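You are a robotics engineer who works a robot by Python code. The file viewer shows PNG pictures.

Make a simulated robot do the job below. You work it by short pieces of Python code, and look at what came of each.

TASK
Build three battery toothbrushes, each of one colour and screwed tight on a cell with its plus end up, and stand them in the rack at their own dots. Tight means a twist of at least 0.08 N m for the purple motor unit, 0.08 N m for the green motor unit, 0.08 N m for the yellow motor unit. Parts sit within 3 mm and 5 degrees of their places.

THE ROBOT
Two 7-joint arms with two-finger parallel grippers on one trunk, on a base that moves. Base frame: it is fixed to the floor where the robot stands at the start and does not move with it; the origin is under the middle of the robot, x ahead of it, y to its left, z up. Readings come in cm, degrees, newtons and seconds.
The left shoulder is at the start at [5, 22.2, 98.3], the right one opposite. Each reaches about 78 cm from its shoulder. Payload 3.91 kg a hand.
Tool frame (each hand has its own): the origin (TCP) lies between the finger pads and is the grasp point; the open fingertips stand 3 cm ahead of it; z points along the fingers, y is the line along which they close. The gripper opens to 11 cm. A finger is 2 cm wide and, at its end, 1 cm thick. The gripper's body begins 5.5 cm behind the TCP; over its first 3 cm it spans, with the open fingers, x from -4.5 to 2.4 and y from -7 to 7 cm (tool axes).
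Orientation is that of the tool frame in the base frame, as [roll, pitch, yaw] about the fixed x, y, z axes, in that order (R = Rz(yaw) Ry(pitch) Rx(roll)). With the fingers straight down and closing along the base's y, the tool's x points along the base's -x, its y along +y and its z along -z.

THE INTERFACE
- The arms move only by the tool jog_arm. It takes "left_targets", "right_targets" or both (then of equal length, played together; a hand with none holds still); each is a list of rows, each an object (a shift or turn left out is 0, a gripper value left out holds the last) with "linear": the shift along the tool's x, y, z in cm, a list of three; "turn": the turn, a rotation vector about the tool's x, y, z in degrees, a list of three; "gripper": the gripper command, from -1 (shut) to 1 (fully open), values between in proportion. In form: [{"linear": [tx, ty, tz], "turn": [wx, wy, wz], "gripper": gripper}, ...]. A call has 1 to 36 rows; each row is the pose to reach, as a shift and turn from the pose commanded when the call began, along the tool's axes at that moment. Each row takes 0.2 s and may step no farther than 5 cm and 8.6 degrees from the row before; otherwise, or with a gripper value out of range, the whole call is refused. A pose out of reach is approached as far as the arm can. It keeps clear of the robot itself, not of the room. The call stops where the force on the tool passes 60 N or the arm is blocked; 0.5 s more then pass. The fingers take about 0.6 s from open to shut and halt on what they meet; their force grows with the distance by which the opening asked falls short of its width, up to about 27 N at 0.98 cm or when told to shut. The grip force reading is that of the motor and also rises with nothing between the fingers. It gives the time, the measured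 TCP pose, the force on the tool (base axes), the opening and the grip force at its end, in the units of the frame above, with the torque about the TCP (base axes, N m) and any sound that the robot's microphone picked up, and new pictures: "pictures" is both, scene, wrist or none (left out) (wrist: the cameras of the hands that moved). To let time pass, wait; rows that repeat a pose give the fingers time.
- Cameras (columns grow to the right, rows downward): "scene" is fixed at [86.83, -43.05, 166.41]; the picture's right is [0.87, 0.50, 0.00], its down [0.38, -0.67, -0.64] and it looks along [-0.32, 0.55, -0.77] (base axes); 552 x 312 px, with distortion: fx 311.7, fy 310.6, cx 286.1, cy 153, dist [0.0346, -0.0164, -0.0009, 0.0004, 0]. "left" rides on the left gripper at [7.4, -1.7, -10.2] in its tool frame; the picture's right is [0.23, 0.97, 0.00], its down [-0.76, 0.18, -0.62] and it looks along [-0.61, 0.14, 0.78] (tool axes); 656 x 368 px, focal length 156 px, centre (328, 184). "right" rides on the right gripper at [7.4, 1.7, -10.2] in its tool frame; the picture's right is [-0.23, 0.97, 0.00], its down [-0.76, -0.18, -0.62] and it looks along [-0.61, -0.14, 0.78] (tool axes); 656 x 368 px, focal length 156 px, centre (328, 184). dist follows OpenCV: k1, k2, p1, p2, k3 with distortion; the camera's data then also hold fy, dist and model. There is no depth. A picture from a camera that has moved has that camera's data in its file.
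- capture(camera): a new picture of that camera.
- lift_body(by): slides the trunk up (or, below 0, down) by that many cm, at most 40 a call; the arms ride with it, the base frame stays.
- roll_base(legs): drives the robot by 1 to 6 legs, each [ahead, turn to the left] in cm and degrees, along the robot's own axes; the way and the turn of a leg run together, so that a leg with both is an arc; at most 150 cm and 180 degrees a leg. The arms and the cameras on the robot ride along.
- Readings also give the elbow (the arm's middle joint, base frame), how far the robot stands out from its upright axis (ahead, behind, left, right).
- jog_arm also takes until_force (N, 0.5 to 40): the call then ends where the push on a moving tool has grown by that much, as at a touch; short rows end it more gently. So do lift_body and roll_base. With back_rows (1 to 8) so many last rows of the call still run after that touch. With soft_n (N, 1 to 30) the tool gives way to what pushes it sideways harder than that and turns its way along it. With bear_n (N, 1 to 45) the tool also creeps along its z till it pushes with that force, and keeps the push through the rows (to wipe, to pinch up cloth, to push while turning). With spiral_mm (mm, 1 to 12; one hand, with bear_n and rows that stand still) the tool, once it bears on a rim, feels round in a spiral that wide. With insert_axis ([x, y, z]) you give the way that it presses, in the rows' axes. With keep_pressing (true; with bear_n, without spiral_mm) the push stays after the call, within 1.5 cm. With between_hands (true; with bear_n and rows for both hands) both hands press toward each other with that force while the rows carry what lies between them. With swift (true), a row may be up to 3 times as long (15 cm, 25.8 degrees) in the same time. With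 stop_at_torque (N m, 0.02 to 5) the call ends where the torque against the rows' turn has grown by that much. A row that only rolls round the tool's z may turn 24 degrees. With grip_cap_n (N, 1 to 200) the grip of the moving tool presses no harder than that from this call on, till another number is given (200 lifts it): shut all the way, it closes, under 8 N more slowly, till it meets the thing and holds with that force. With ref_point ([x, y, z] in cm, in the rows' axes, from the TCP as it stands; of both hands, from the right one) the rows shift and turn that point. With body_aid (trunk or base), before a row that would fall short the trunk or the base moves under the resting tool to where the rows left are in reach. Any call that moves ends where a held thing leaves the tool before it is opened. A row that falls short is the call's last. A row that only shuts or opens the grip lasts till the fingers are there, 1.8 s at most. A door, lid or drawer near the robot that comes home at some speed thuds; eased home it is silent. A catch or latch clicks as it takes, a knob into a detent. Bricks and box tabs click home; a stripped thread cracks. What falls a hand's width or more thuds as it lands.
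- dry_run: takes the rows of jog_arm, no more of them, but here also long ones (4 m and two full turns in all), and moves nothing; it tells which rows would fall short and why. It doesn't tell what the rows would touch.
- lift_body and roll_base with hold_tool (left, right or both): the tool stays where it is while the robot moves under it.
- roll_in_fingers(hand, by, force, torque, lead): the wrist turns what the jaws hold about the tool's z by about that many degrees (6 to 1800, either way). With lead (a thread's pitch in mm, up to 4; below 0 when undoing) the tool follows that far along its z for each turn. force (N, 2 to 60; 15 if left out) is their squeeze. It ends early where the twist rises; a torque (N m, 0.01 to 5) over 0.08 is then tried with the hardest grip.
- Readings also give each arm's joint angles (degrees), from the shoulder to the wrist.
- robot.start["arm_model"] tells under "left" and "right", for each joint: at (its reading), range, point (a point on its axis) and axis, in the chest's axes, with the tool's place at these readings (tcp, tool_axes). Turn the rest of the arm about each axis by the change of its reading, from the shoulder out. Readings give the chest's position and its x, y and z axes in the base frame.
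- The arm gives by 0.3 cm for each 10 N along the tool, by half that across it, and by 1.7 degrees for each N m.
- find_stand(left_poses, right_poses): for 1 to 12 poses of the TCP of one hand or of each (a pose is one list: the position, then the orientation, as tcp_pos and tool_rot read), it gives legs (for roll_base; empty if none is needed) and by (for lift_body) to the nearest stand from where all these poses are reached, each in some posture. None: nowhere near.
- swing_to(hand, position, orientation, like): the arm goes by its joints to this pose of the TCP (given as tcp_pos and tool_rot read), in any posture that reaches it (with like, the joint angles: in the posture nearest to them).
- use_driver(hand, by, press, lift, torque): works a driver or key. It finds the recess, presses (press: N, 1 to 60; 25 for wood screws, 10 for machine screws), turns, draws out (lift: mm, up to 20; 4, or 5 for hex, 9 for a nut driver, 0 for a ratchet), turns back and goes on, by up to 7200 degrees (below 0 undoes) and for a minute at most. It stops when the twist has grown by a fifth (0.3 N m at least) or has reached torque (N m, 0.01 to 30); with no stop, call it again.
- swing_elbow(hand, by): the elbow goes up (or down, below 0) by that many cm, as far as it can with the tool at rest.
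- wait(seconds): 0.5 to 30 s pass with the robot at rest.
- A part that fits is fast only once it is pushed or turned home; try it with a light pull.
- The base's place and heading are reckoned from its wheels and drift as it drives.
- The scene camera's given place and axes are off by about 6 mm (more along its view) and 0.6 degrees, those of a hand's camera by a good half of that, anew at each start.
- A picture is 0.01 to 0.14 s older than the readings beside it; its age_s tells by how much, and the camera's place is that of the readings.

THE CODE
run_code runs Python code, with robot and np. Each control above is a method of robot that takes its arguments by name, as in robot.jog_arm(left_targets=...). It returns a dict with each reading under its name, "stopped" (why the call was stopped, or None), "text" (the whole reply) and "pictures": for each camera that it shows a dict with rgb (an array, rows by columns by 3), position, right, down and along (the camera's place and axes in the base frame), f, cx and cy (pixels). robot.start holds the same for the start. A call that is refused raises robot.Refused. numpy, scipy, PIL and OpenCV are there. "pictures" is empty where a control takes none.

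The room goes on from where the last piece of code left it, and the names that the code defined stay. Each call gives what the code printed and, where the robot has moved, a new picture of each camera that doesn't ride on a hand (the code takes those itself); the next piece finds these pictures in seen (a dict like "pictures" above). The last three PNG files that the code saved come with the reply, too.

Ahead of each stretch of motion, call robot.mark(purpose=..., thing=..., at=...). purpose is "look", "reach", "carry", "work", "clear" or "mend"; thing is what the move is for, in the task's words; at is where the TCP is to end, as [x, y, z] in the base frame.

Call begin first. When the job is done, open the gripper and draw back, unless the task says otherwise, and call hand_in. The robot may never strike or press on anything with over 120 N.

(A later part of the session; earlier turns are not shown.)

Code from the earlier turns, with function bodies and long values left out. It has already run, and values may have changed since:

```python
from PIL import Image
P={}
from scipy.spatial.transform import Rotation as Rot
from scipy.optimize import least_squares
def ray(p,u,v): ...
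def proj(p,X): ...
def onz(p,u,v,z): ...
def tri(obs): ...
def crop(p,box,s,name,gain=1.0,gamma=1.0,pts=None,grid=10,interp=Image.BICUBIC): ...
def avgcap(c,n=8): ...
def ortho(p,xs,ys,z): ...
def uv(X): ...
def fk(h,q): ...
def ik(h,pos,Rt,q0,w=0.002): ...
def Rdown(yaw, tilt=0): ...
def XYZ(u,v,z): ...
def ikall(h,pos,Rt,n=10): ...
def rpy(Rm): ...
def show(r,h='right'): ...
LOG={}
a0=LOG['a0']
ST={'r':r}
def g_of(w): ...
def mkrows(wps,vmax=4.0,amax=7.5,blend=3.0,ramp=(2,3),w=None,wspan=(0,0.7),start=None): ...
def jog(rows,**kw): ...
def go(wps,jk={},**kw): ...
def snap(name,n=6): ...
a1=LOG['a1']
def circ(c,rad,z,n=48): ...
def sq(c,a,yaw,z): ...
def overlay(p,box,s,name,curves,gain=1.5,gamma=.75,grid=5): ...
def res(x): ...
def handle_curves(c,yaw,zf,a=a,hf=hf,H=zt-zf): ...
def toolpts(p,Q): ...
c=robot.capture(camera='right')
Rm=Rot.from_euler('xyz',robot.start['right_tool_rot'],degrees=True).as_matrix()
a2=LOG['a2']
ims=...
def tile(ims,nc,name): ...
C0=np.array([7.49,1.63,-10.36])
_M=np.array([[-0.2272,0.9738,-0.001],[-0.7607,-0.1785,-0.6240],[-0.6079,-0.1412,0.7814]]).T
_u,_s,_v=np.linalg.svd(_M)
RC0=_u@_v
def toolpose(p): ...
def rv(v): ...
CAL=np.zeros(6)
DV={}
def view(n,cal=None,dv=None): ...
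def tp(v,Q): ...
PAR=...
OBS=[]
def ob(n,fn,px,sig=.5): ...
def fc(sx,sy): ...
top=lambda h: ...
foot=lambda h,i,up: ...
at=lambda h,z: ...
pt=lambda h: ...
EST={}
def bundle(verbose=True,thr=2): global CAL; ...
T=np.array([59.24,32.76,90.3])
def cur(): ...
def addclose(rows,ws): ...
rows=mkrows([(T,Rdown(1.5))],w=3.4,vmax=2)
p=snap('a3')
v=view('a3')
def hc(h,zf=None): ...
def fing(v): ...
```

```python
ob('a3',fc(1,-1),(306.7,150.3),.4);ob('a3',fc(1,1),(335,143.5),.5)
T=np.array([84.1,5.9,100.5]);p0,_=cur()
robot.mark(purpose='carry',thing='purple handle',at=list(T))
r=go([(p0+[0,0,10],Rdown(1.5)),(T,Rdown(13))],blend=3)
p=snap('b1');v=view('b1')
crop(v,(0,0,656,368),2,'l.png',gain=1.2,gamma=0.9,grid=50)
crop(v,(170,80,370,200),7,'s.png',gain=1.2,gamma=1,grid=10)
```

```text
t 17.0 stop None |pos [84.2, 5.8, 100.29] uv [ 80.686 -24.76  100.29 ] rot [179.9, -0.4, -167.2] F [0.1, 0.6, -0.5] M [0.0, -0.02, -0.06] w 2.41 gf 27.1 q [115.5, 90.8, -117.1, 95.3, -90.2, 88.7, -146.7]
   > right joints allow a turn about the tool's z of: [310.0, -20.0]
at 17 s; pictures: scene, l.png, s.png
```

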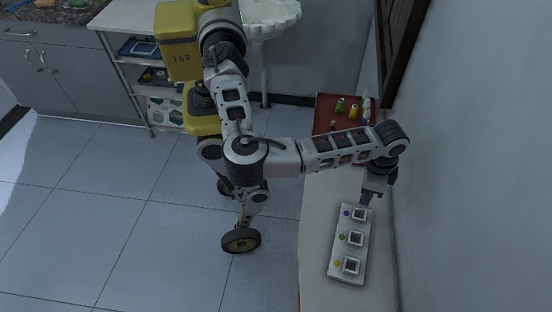

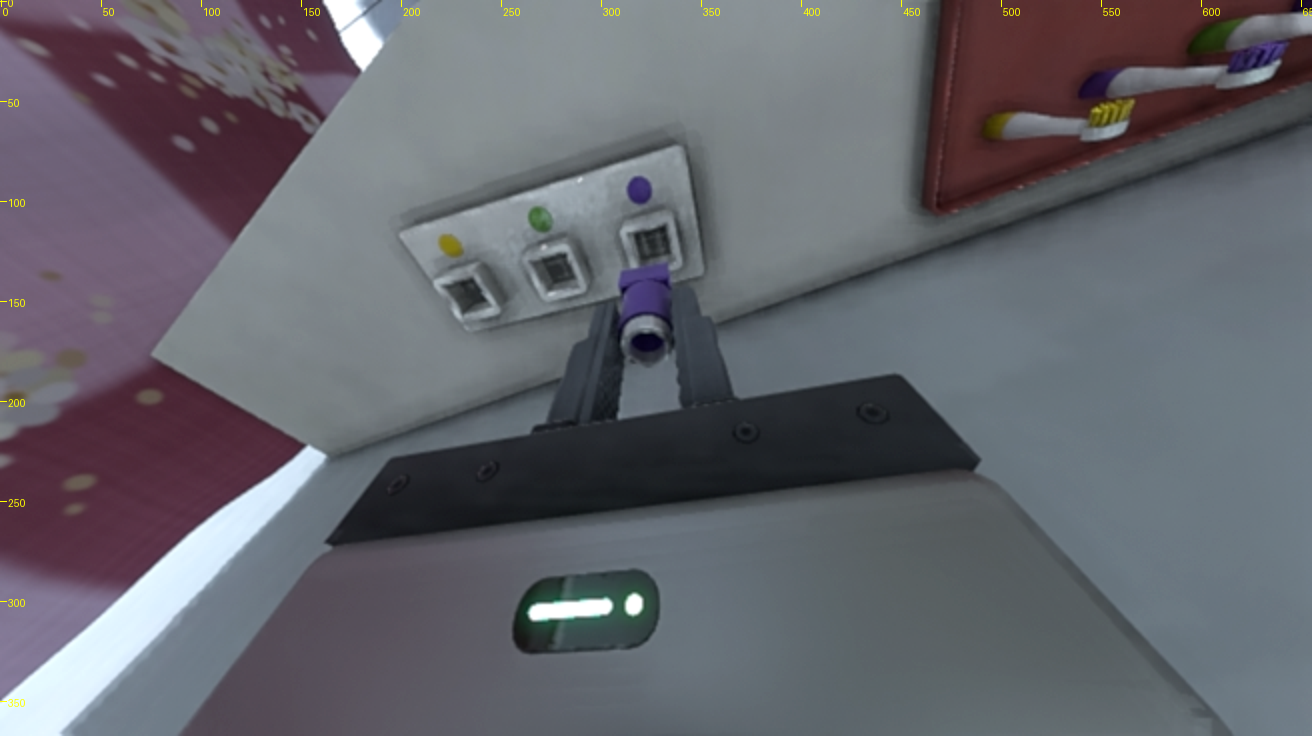

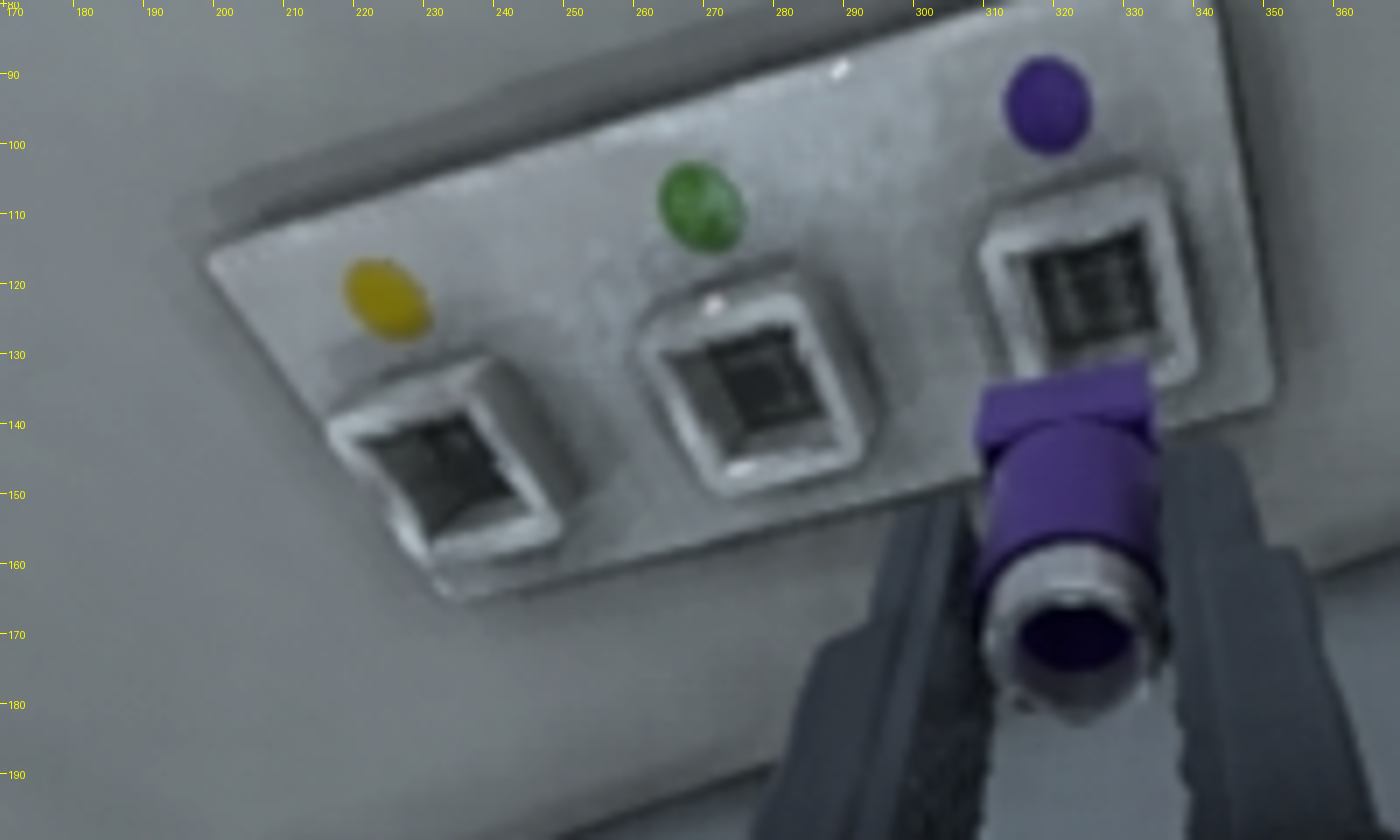

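```python
crop(v,(295,65,360,150),14,'s.png',gain=1.3,gamma=1,grid=5)
crop(v,(190,95,305,172),12,'r.png',gain=1.3,gamma=1,grid=5)
crop(v,(455,0,656,115),7,'l.png',gain=1.3,gamma=.9,grid=10)
def blob(v,c,rad,col):
    a=v['rgb'].astype(float);x0,y0=int(c[0]-rad),int(c[1]-rad);s=a[y0:y0+2*rad+1,x0:x0+2*rad+1]
    sat=s.max(2)-s.min(2);m=np.clip((sat-np.median(sat[0]))/(np.percentile(sat,90)-np.median(sat[0]))*2-.5,0,1)
    Y,X=np.mgrid[y0:y0+2*rad+1,x0:x0+2*rad+1];return np.array([(m*X).sum(),(m*Y).sum()])/m.sum()
for n,cs in [('b1',[(224.7,122.2),(269.7,109),(319.2,94.5)]),('a0',[(89,122.2),(122,129),(153,135.6)]),('a1',[(117.3,219.2),(150.3,216.8),(183.3,214.3)])]:
    print(n,[blob(LOG[n],c,10 if n=='b1' else 7,0).round(2) for c in cs])
```

```text
b1 [array([224.65, 122.37]), array([269.3 , 108.92]), array([319.16,  94.53])]
a0 [array([ 88.65, 122.62]), array([121.72, 128.38]), array([152.73, 135.28])]
a1 [array([117.15, 220.22]), array([149.47, 216.18]), array([183.01, 214.15])]
at 17 s; pictures: s.png, r.png, l.png
```

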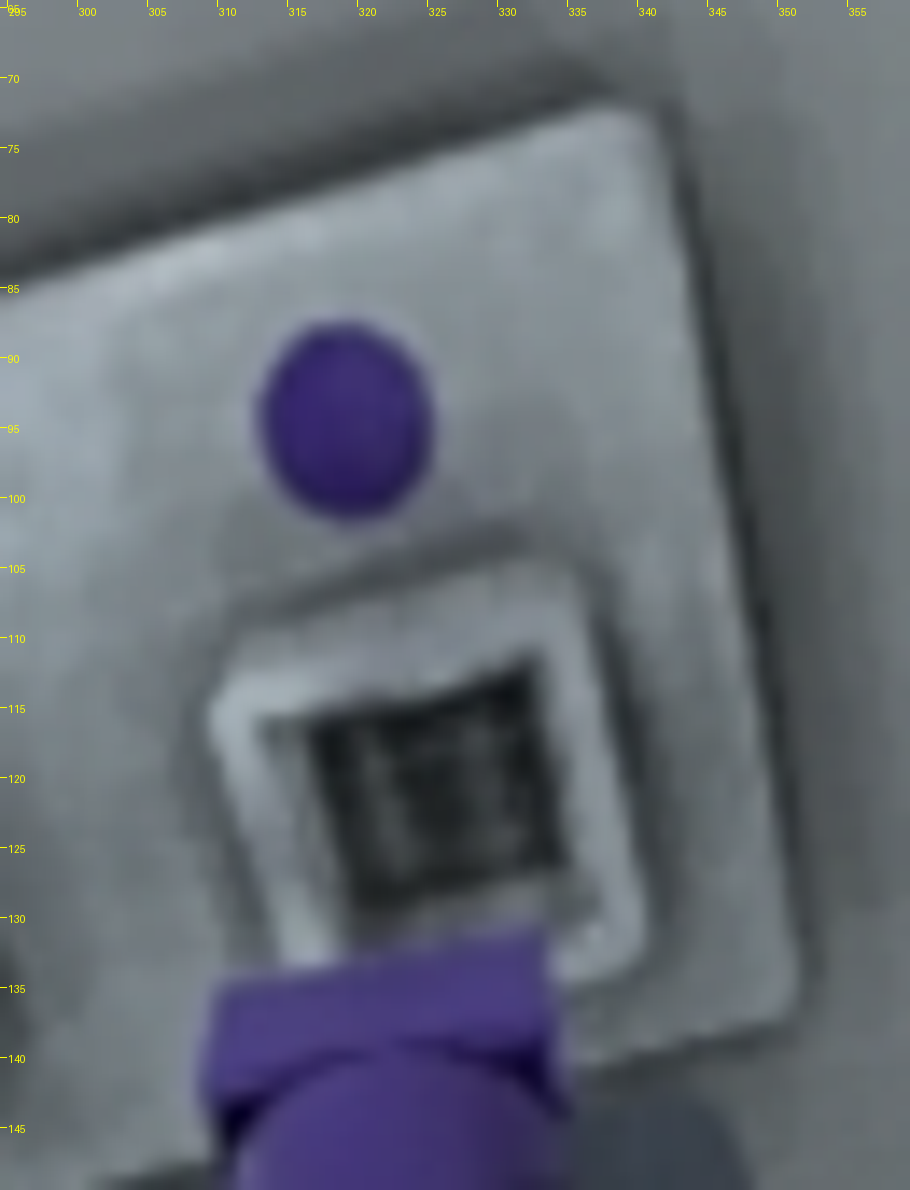

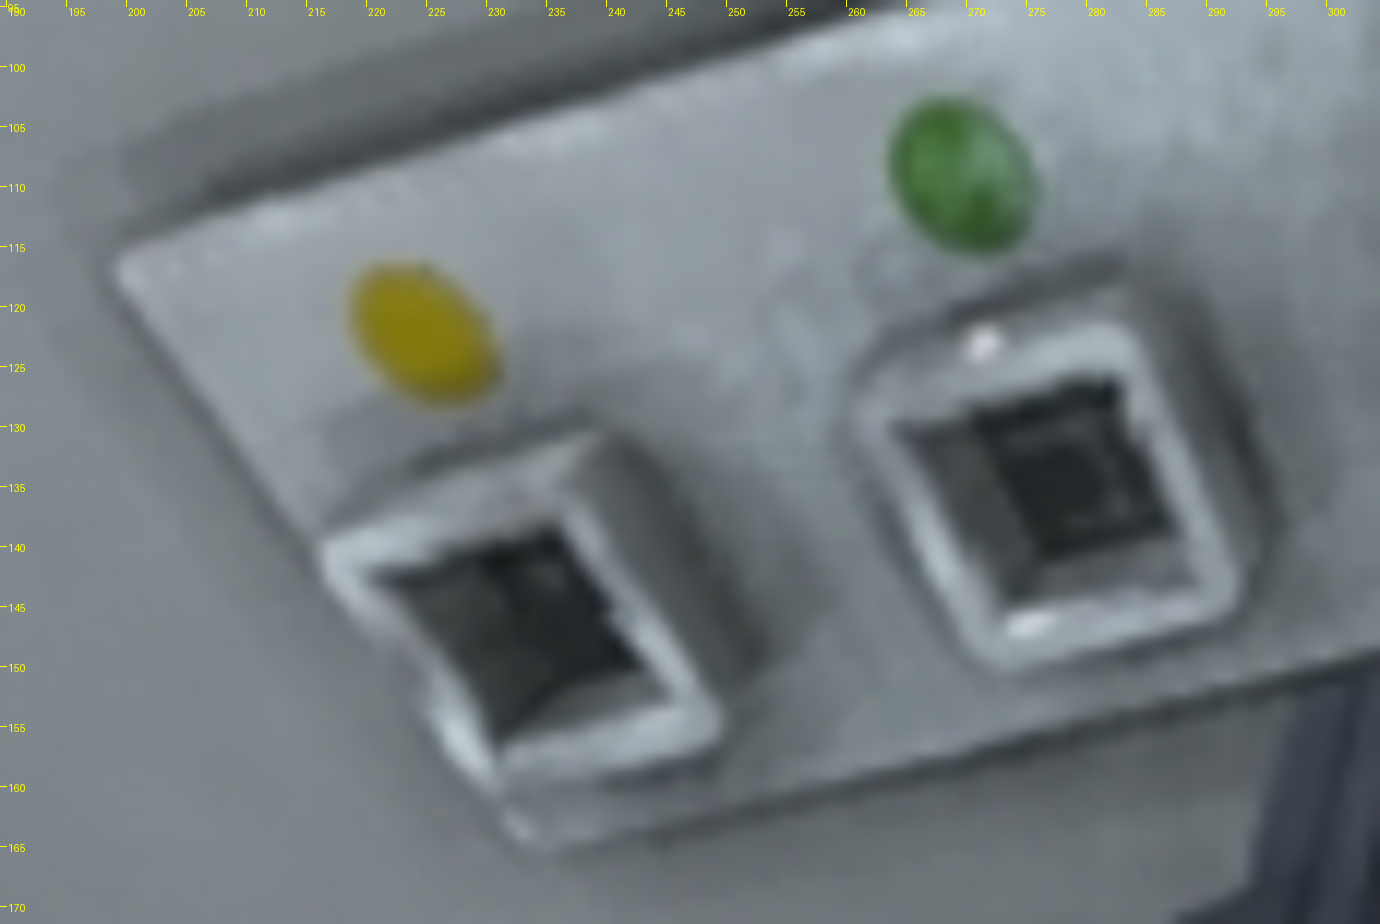

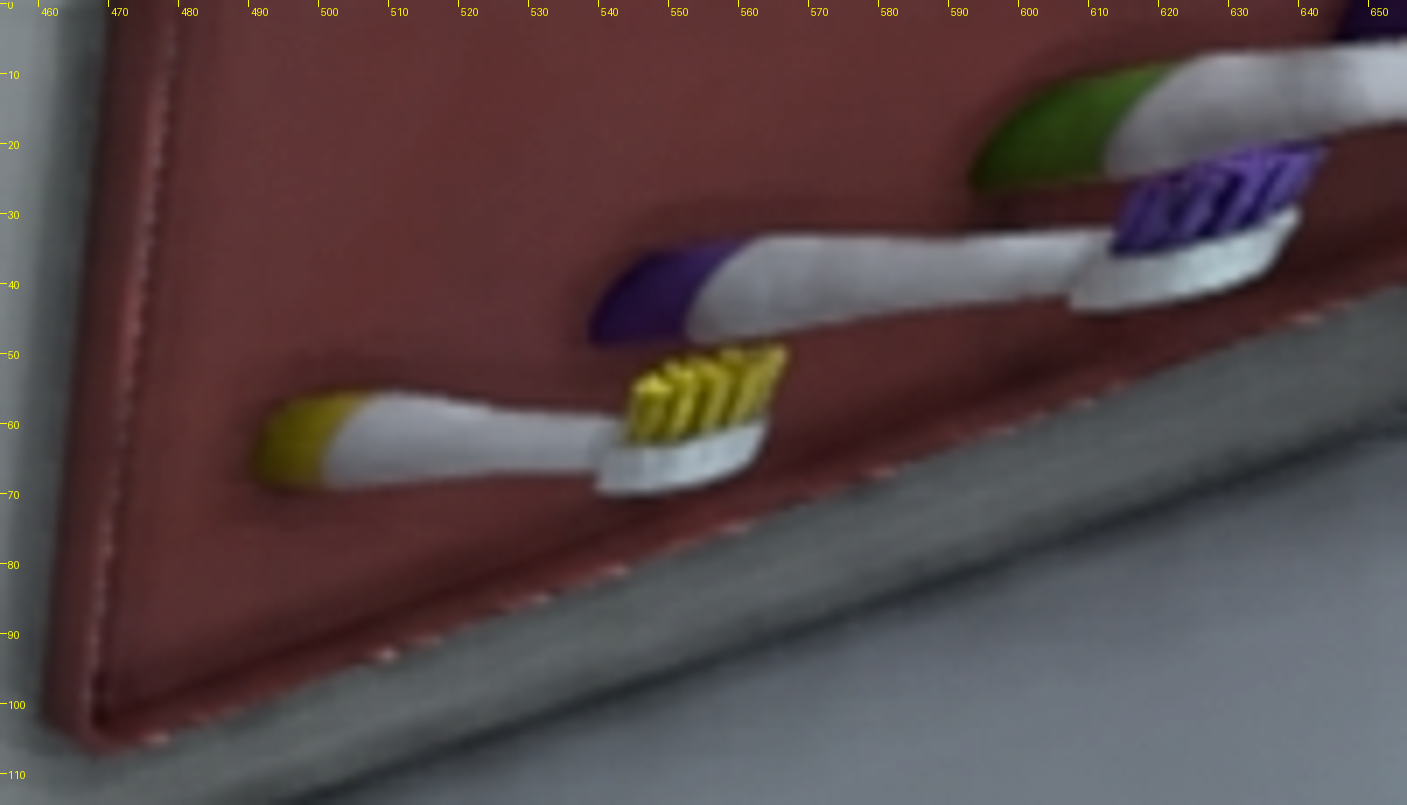

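```python
OBS[:]=[o for o in OBS if tuple(o[2]) not in [(89,122.2),(117.3,219.2),(122,129),(150.3,216.8),(153,135.6),(183.3,214.3)]]
for k in ['dotY','dotG','dotP']: PAR.pop(k);EST.pop(k)
PAR.update(rack=(np.array([85.8,-1.3,13.]),None),pitch=(np.array([7.5]),None),zs=(np.array([87.6]),None),so=(np.array([3.7]),None),si=(np.array([2.8]),None),dd=(np.array([3.4]),None),pl=(np.array([-5.4,3.6,11.]),None))
def rk(x,a,b,z):
    y=np.radians(x['rack'][2]);return np.array([x['rack'][0]+a*np.cos(y)-b*np.sin(y),x['rack'][1]+a*np.sin(y)+b*np.cos(y),z])
KS=dict(P=1,G=0,Y=-1)
sock=lambda x,c:rk(x,0,KS[c]*x['pitch'][0],x['zs'][0])
sc=lambda c,i,s:(lambda x,v:sq(sock(x,c),x[s][0],x['rack'][2],x['zs'][0])[i])
dot=lambda c:(lambda x,v:rk(x,-x['dd'][0],KS[c]*x['pitch'][0],x['zp'][0]))
plc=lambda i,j:(lambda x,v:rk(x,x['pl'][i],j*x['pl'][2],x['zp'][0]))
for n,cs,sg in [('b1',[(224.65,122.35),(269.5,109),(319.16,94.53)],.2),('a0',[(89,122.2),(122,129),(153,135.6)],.35),('a1',[(117.3,219.2),(150.2,216.8),(183.3,214.3)],.35)]:
    for c,q in zip('YGP',cs): ob(n,dot(c),q,sg)
for c,s_,qs in [('P','si',[(312.5,116),(333,110.8),(337.5,130.5)]),('G','si',[(263.5,130),(282.5,125.3),(289,143),(272.5,146.8)]),('Y','si',[(220,142.7),(235.7,138.3),(245.5,153.3),(231,156.7)]),
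 ('P','so',[(308.7,113.5),(335.5,107),(341.3,133.3)]),('G','so',[(259.7,127.5),(283.5,120.7),(293.5,145.7),(271.5,151)]),('Y','so',[(215,140.3),(236,134.5),(250.5,156),(230.5,160.5)])]:
    for i,q in enumerate(qs): ob('b1',sc(c,i,s_),q,.6)
for n,c,qs in [('a1','Y',[(109.5,232.5),(125,231),(138.5,240),(124,241.5)]),('a1','G',[(144,229),(159,227.8),(170,238.7),(153.5,238.7)]),('a0','G',[(112,135),(127,137.5),(133,150.3),(118.5,147.5)]),('a0','P',[(144,141.5),(158,144),(162,156),(148,153.5)])]:
    for i,q in enumerate(qs): ob(n,sc(c,i,'so'),q,1.)
for (i,j),q in zip([(0,-1),(0,1),(1,1),(1,-1)],[(198,116),(341,70.7),(352.3,137),(234,165.7)]): ob('b1',plc(i,j),q,.6)
# handle held on the tool's mid plane
PAR['gP']=(np.array([0,6.07,0.]),None)
gfoot=lambda g,i,up:(lambda x,v:tp(v,(sq((0,0),x['a'][0],x[g][2],0)[i]*[-1,1,1]+[x[g][0],0,x[g][1]-up*x['hf'][0]])))
gtop=lambda g:(lambda x,v:tp(v,[x[g][0],0,x[g][1]-x['Hh'][0]]))
for i,up,q in [(0,0,(310,134.7)),(1,0,(333.3,130.3)),(0,1,(308.5,143)),(1,1,(334.7,137.7))]: ob('b1',gfoot('gP',i,up),q,.5)
ob('a3',gtop('gP'),(323,172.8),.4);ob('a3',top('hP'),(323,172.8),.5)
bundle()
v=view('b1')
def rackc():
    x=EST;o=[]
    for c in 'PGY': o+=[sq(sock(x,c),x['si'][0],x['rack'][2],x['zs'][0]),sq(sock(x,c),x['so'][0],x['rack'][2],x['zs'][0]),sq(sock(x,c),x['si'][0],x['rack'][2],x['zp'][0])]
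    return o
overlay(v,(190,65,360,190),8,'s.png',rackc(),gain=1.3,gamma=1)
print([sock(EST,c) for c in 'PGY'],v['t'],rpy(v['R']))
print('wall',[uv(onz(v,*q,EST['zf'][0]-.3)) for q in [(165,227),(280,189),(400,150),(650,58)]])
```

```text
cal [-0.6   0.37  0.44 -0.17 -0.    0.22] +- [0.06 0.03 0.1  0.16 0.12 0.1 ]
fx [0.98] +- [0.02]
fdw [0.08] +- [0.03]
fz [2.99] +- [0.05]
zf [84.37] +- [0.18]
Hh [5.65] +- [0.07]
a [2.47] +- [0.03]
hf [1.92] +- [0.06]
hP [59.22 32.74  1.23] +- [0.08 0.04 1.12]
hG [60.98 44.73 27.82] +- [0.09 0.08 1.05]
hY [66.6  44.2  22.12] +- [0.13 0.09 2.57]
c1 [62.92 33.92] +- [0.15 0.05]
c2 [64.87 29.18] +- [0.15 0.07]
c3 [66.75 24.35] +- [0.17 0.11]
zc [89.14] +- [0.21]
plus2 [64.26 29.39 88.24] +- [0.19 0.07 0.25]
zp [85.73] +- [0.15]
v_a0 [ 0.02  0.01  0.02 -0.01 -0.04  0.01] +- [0.06 0.05 0.06 0.07 0.07 0.06]
v_a2 [ 0.02 -0.07 -0.06 -0.03  0.02  0.02] +- [0.04 0.04 0.06 0.08 0.08 0.08]
v_a1 [-0.03  0.06  0.05  0.08  0.01 -0.03] +- [0.04 0.04 0.05 0.08 0.08 0.06]
rack [86.   -1.31 13.9 ] +- [0.1  0.08 0.16]
pitch [7.51] +- [0.04]
zs [87.51] +- [0.15]
so [3.7] +- [0.04]
si [2.76] +- [0.04]
dd [3.52] +- [0.03]
pl [-5.34  3.64 10.91] +- [0.06 0.08 0.08]
gP [-0.16  6.21 -2.36] +- [0.08 0.17 1.06]
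v_b1 [ 0.    0.01 -0.01 -0.02 -0.   -0.01] +- [0.06 0.06 0.06 0.08 0.08 0.08]
v_a3 [-0.01 -0.01 -0.   -0.    0.    0.  ] +- [0.05 0.04 0.06 0.08 0.08 0.08]
rms 0.67 [('a1', (144.0, 229.0), [-3.2, 0.3])]
[array([84.199,  5.983, 87.507]), array([86.003, -1.308, 87.507]), array([87.807, -8.6  , 87.507])] [ 84.139   5.816 100.289] [ 179.918   -0.428 -167.202]
wall [array([ 91.199, -76.039,  84.07 ]), array([ 91.067, -39.572,  84.07 ]), array([ 91.109, -14.115,  84.07 ]), array([89.567, 17.76 , 84.07 ])]
at 17 s; pictures: s.png
```

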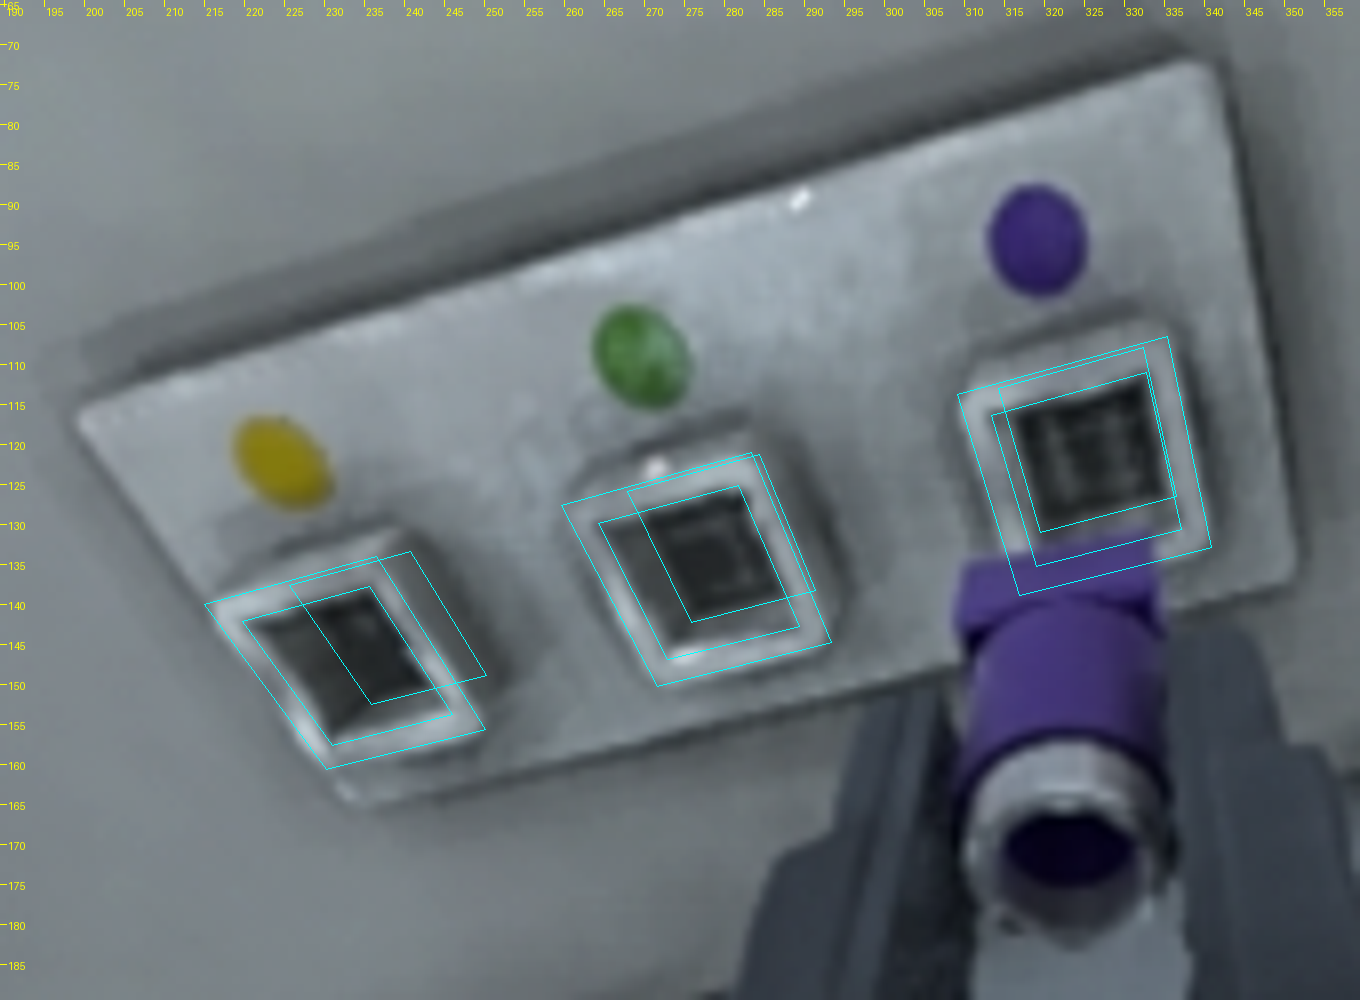

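```python
T=np.array([84.07,5.95,94.3])
robot.mark(purpose='carry',thing='purple handle',at=[84.07,5.95,91.7])
r=go([(T,Rdown(15.7))],vmax=3)
p=snap('b2');v=view('b2');print(v['t'],rpy(v['R']))
def heldc(v,g):
    x=EST;return [np.array([gfoot(g,i,up)(x,v)[0] for i in range(5)]) for up in(0,1)]
overlay(v,(225,90,365,200),10,'s.png',rackc()+heldc(v,'gP'),gain=1.3,gamma=1)
crop(v,(225,90,365,200),10,'r.png',gain=1.3,gamma=1,grid=5)
print([blob(v,proj(v,dot(c)(EST,v))[0],12,0).round(2) for c in 'YGP'],[proj(v,dot(c)(EST,v))[0].round(2) for c in 'YGP'])
```

```text
t 18.3 stop None |pos [83.99, 6.06, 94.49] uv [ 80.583 -24.442  94.49 ] rot [179.9, 0.4, -164.2] F [-0.3, 0.9, -0.4] M [-0.02, 0.02, -0.02] w 2.41 gf 27.0 q [108.2, 89.5, -121.3, 94.8, -91.2, 76.5, -148.8]
   > right joints allow a turn about the tool's z of: [320.0, -20.0]
[84.004  6.028 94.438] [ 179.954    0.451 -164.195]
[array([194.89, 129.74]), array([252.51, 116.59]), array([316.75, 102.35])] [array([194.55, 130.92]), array([252.41, 117.9 ]), array([316.46, 103.48])]
at 18 s; pictures: scene, s.png, r.png
```

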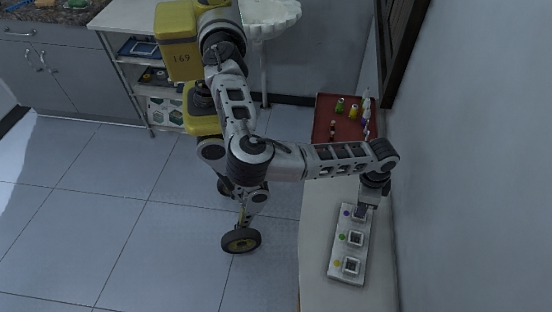

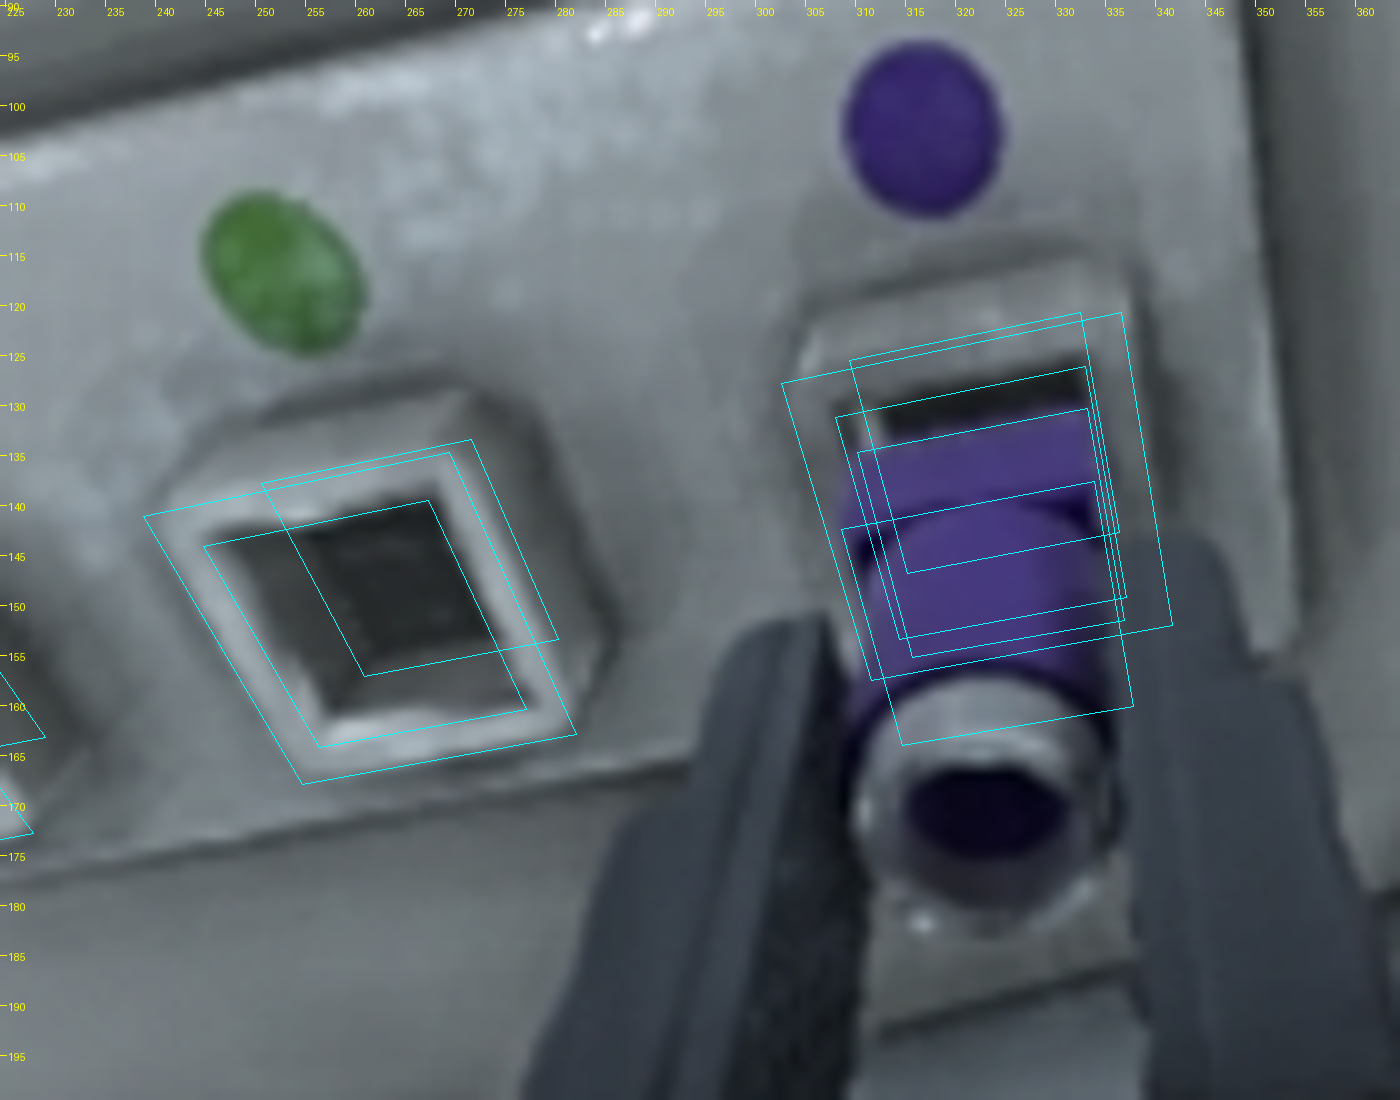

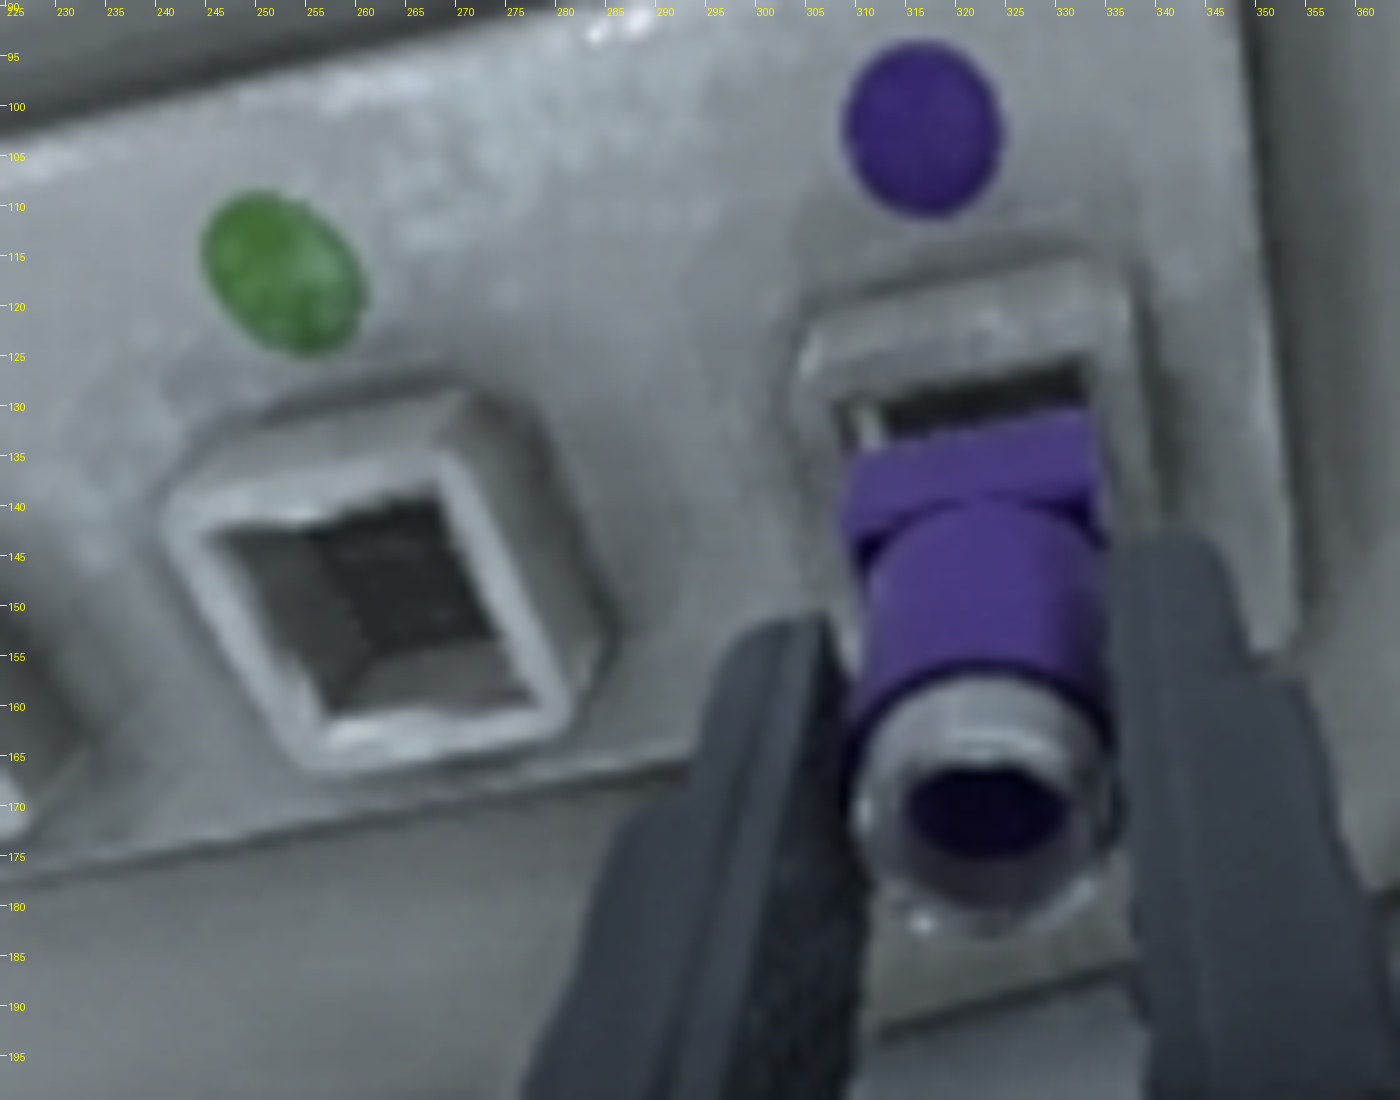

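```python
for c,q in zip('YGP',[(194.89,129.74),(252.51,116.59),(316.75,102.35)]): ob('b2',dot(c),q,.2)
for i,q in enumerate([(244,143),(268,138.5),(277.5,159.3),(256.5,163.3)]): ob('b2',sc('G',i,'si'),q,.6)
for i,q in enumerate([(307.7,130),(333.3,125)]): ob('b2',sc('P',i,'si'),q,.5)
for k in PAR:
    if k.startswith('v_'): PAR[k]=(np.zeros(6),np.r_[[.06]*3,[.1]*3])
bundle(verbose=['cal','rack','zs','zp','gP','v_b2','v_b1','zf'])
v=view('b2');hb=tp(v,[EST['gP'][0],0,EST['gP'][1]])[0];print('foot',hb,'socket',sock(EST,'P'))
```

```text
cal [-0.61  0.37  0.43 -0.16 -0.01  0.24] +- [0.06 0.03 0.1  0.16 0.12 0.1 ]
zf [84.37] +- [0.18]
zp [85.71] +- [0.14]
rack [85.95 -1.3  13.84] +- [0.09 0.07 0.14]
zs [87.5] +- [0.14]
gP [-0.16  6.2  -2.4 ] +- [0.08 0.17 1.06]
v_b1 [-0.03  0.02 -0.03 -0.01  0.02 -0.03] +- [0.05 0.05 0.05 0.09 0.1  0.08]
v_b2 [ 0.05 -0.01  0.04 -0.03 -0.02  0.01] +- [0.05 0.05 0.05 0.08 0.08 0.07]
rms 0.66 [('a1', (144.0, 229.0), [-3.2, 0.3])]
foot [84.258  6.078 88.278] socket [84.151  5.986 87.497]
at 18 s; pictures: none, as the robot has not moved
```

```python
def relrows(ds,turns=None):
    _,R0=cur();return [{'linear':list(map(float,R0.T@np.array(d,float)))} for d in ds]
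def descend(dxy,dz,step=.45,f=5,**kw):
    n=int(np.ceil(dz/step));ds=[[dxy[0],dxy[1],-dz*(i+1)/n] for i in range(n)]
    return jog(relrows(ds),until_force=f,**kw)
r=descend((-.1,-.08),3.4)
p=snap('b3');v=view('b3');overlay(v,(225,90,385,210),8,'s.png',rackc(),gain=1.3,gamma=1);print(v['t'])
```

```text
t 19.8 stop stopped in row 5 (right hand): the force on the tool changed by as much as was asked; the commanded pose now lies on the row's line, as far along as the tool got |pos [83.97, 5.93, 93.37] uv [ 80.518 -24.556  93.37 ] rot [180.0, 0.7, -164.2] F [1.0, -0.8, 0.0] M [-0.02, -0.09, 0.01] w 2.41 gf 26.5 q [106.4, 89.2, -121.7, 94.7, -91.5, 74.1, -148.6]
   > right joints allow a turn about the tool's z of: [320.0, -20.0]
   > stopped in row 5 (right hand): the force on the tool changed by as much as was asked; the commanded pose now lies on the row's line, as far along as the tool got
[83.928  5.93  93.337]
at 20 s; pictures: scene, s.png
```

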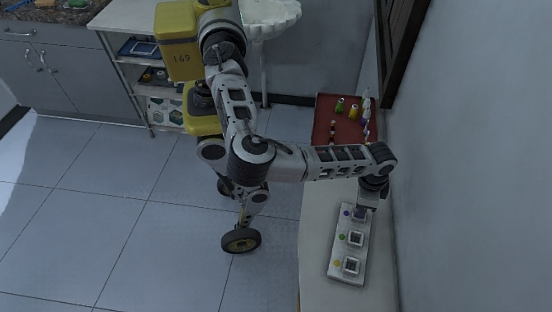

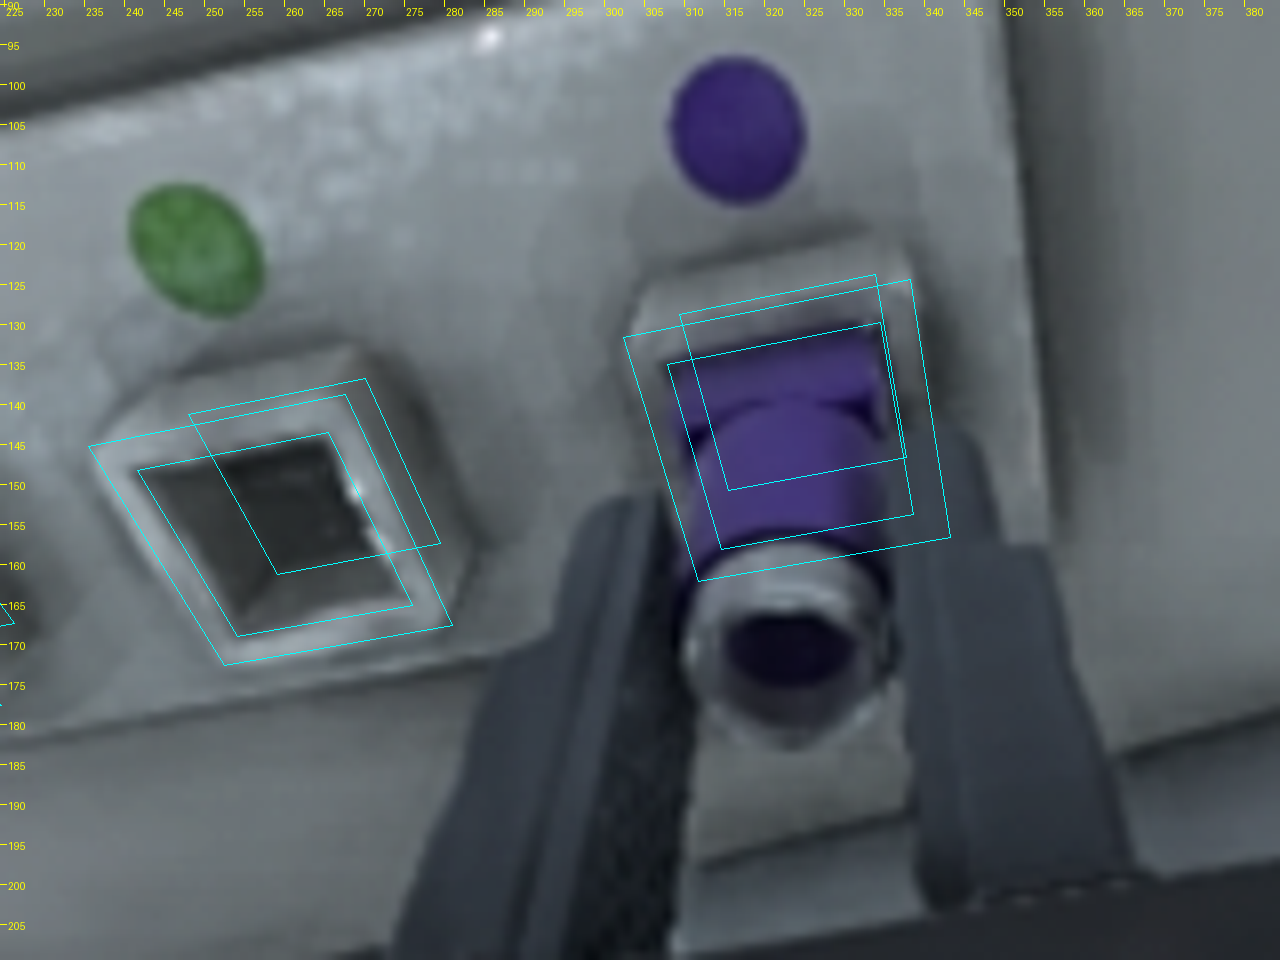

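```python
r=descend((.1,.03),2.2,step=.3,f=6)
p=snap('b4');v=view('b4');overlay(v,(225,90,385,210),8,'s.png',rackc(),gain=1.3,gamma=1);print(v['t'])
```

```text
t 20.9 stop stopped in row 3 (right hand): the force on the tool changed by as much as was asked; the commanded pose now lies on the row's line, as far along as the tool got |pos [84.02, 5.93, 93.33] uv [ 80.565 -24.574  93.33 ] rot [180.0, 0.6, -164.2] F [0.4, 0.1, 0.5] M [-0.02, -0.02, 0.0] w 2.41 gf 26.8 q [106.0, 89.0, -121.4, 94.4, -91.2, 74.1, -148.7]
   > right joints allow a turn about the tool's z of: [320.0, -20.0]
   > stopped in row 3 (right hand): the force on the tool changed by as much as was asked; the commanded pose now lies on the row's line, as far along as the tool got
[84.037  5.943 93.28 ]
at 21 s; pictures: scene, s.png
```

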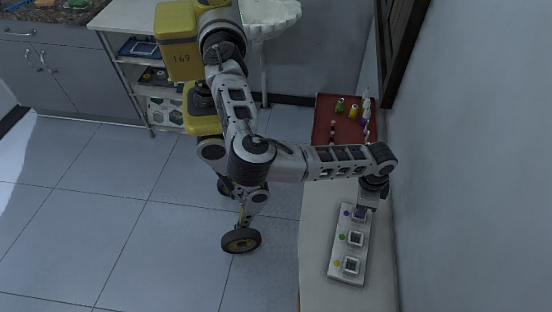

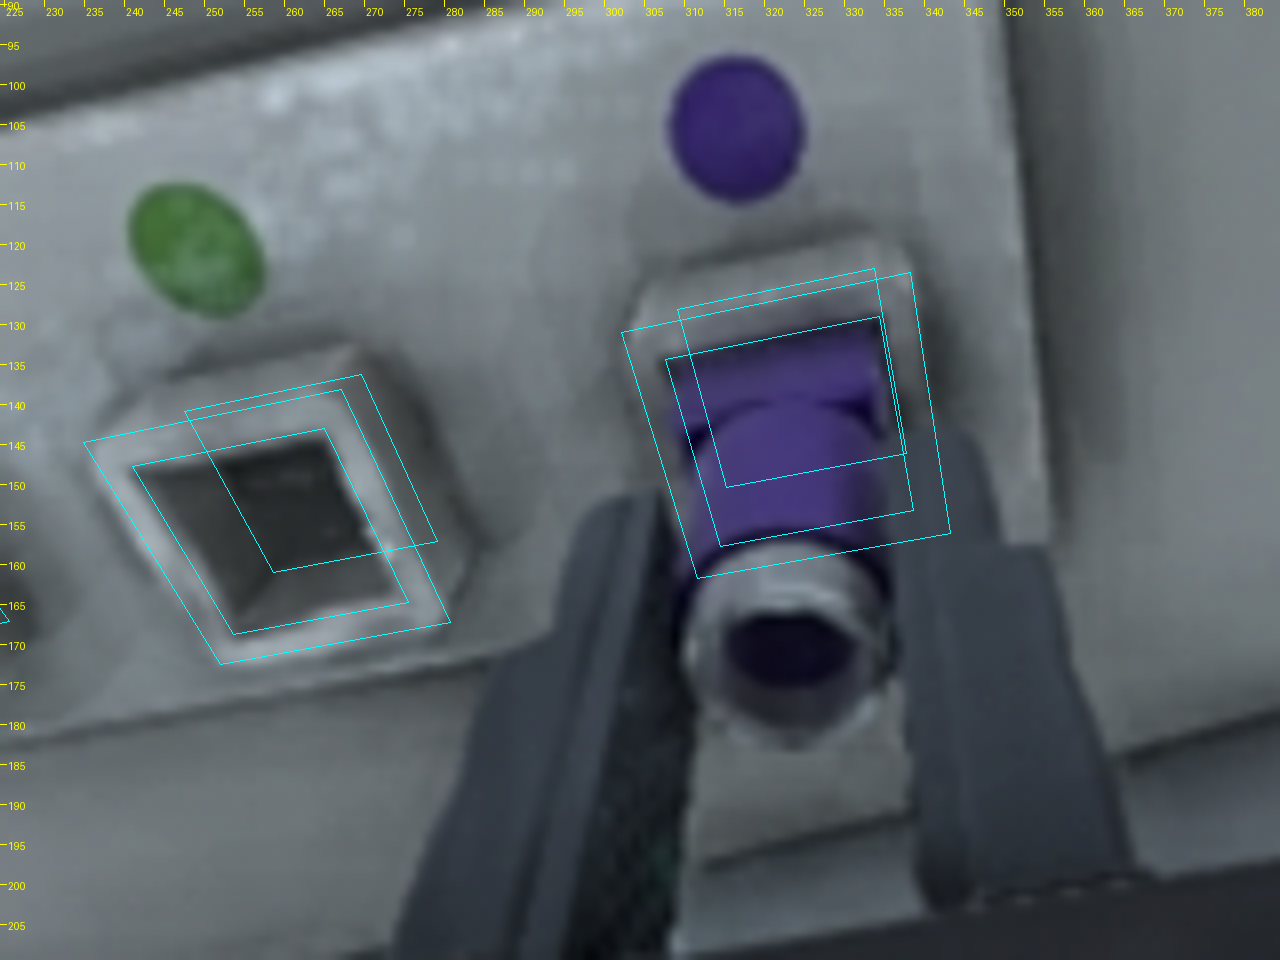

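```python
crop(LOG['b4'],(295,115,350,165),20,'s.png',gain=2,gamma=.8,grid=5)
crop(LOG['b4'],(230,130,290,180),20,'r.png',gain=2,gamma=.8,grid=5)
crop(LOG['b4'],(165,135,240,195),16,'l.png',gain=2,gamma=.8,grid=5)
```

```text
at 21 s; pictures: s.png, r.png, l.png
```

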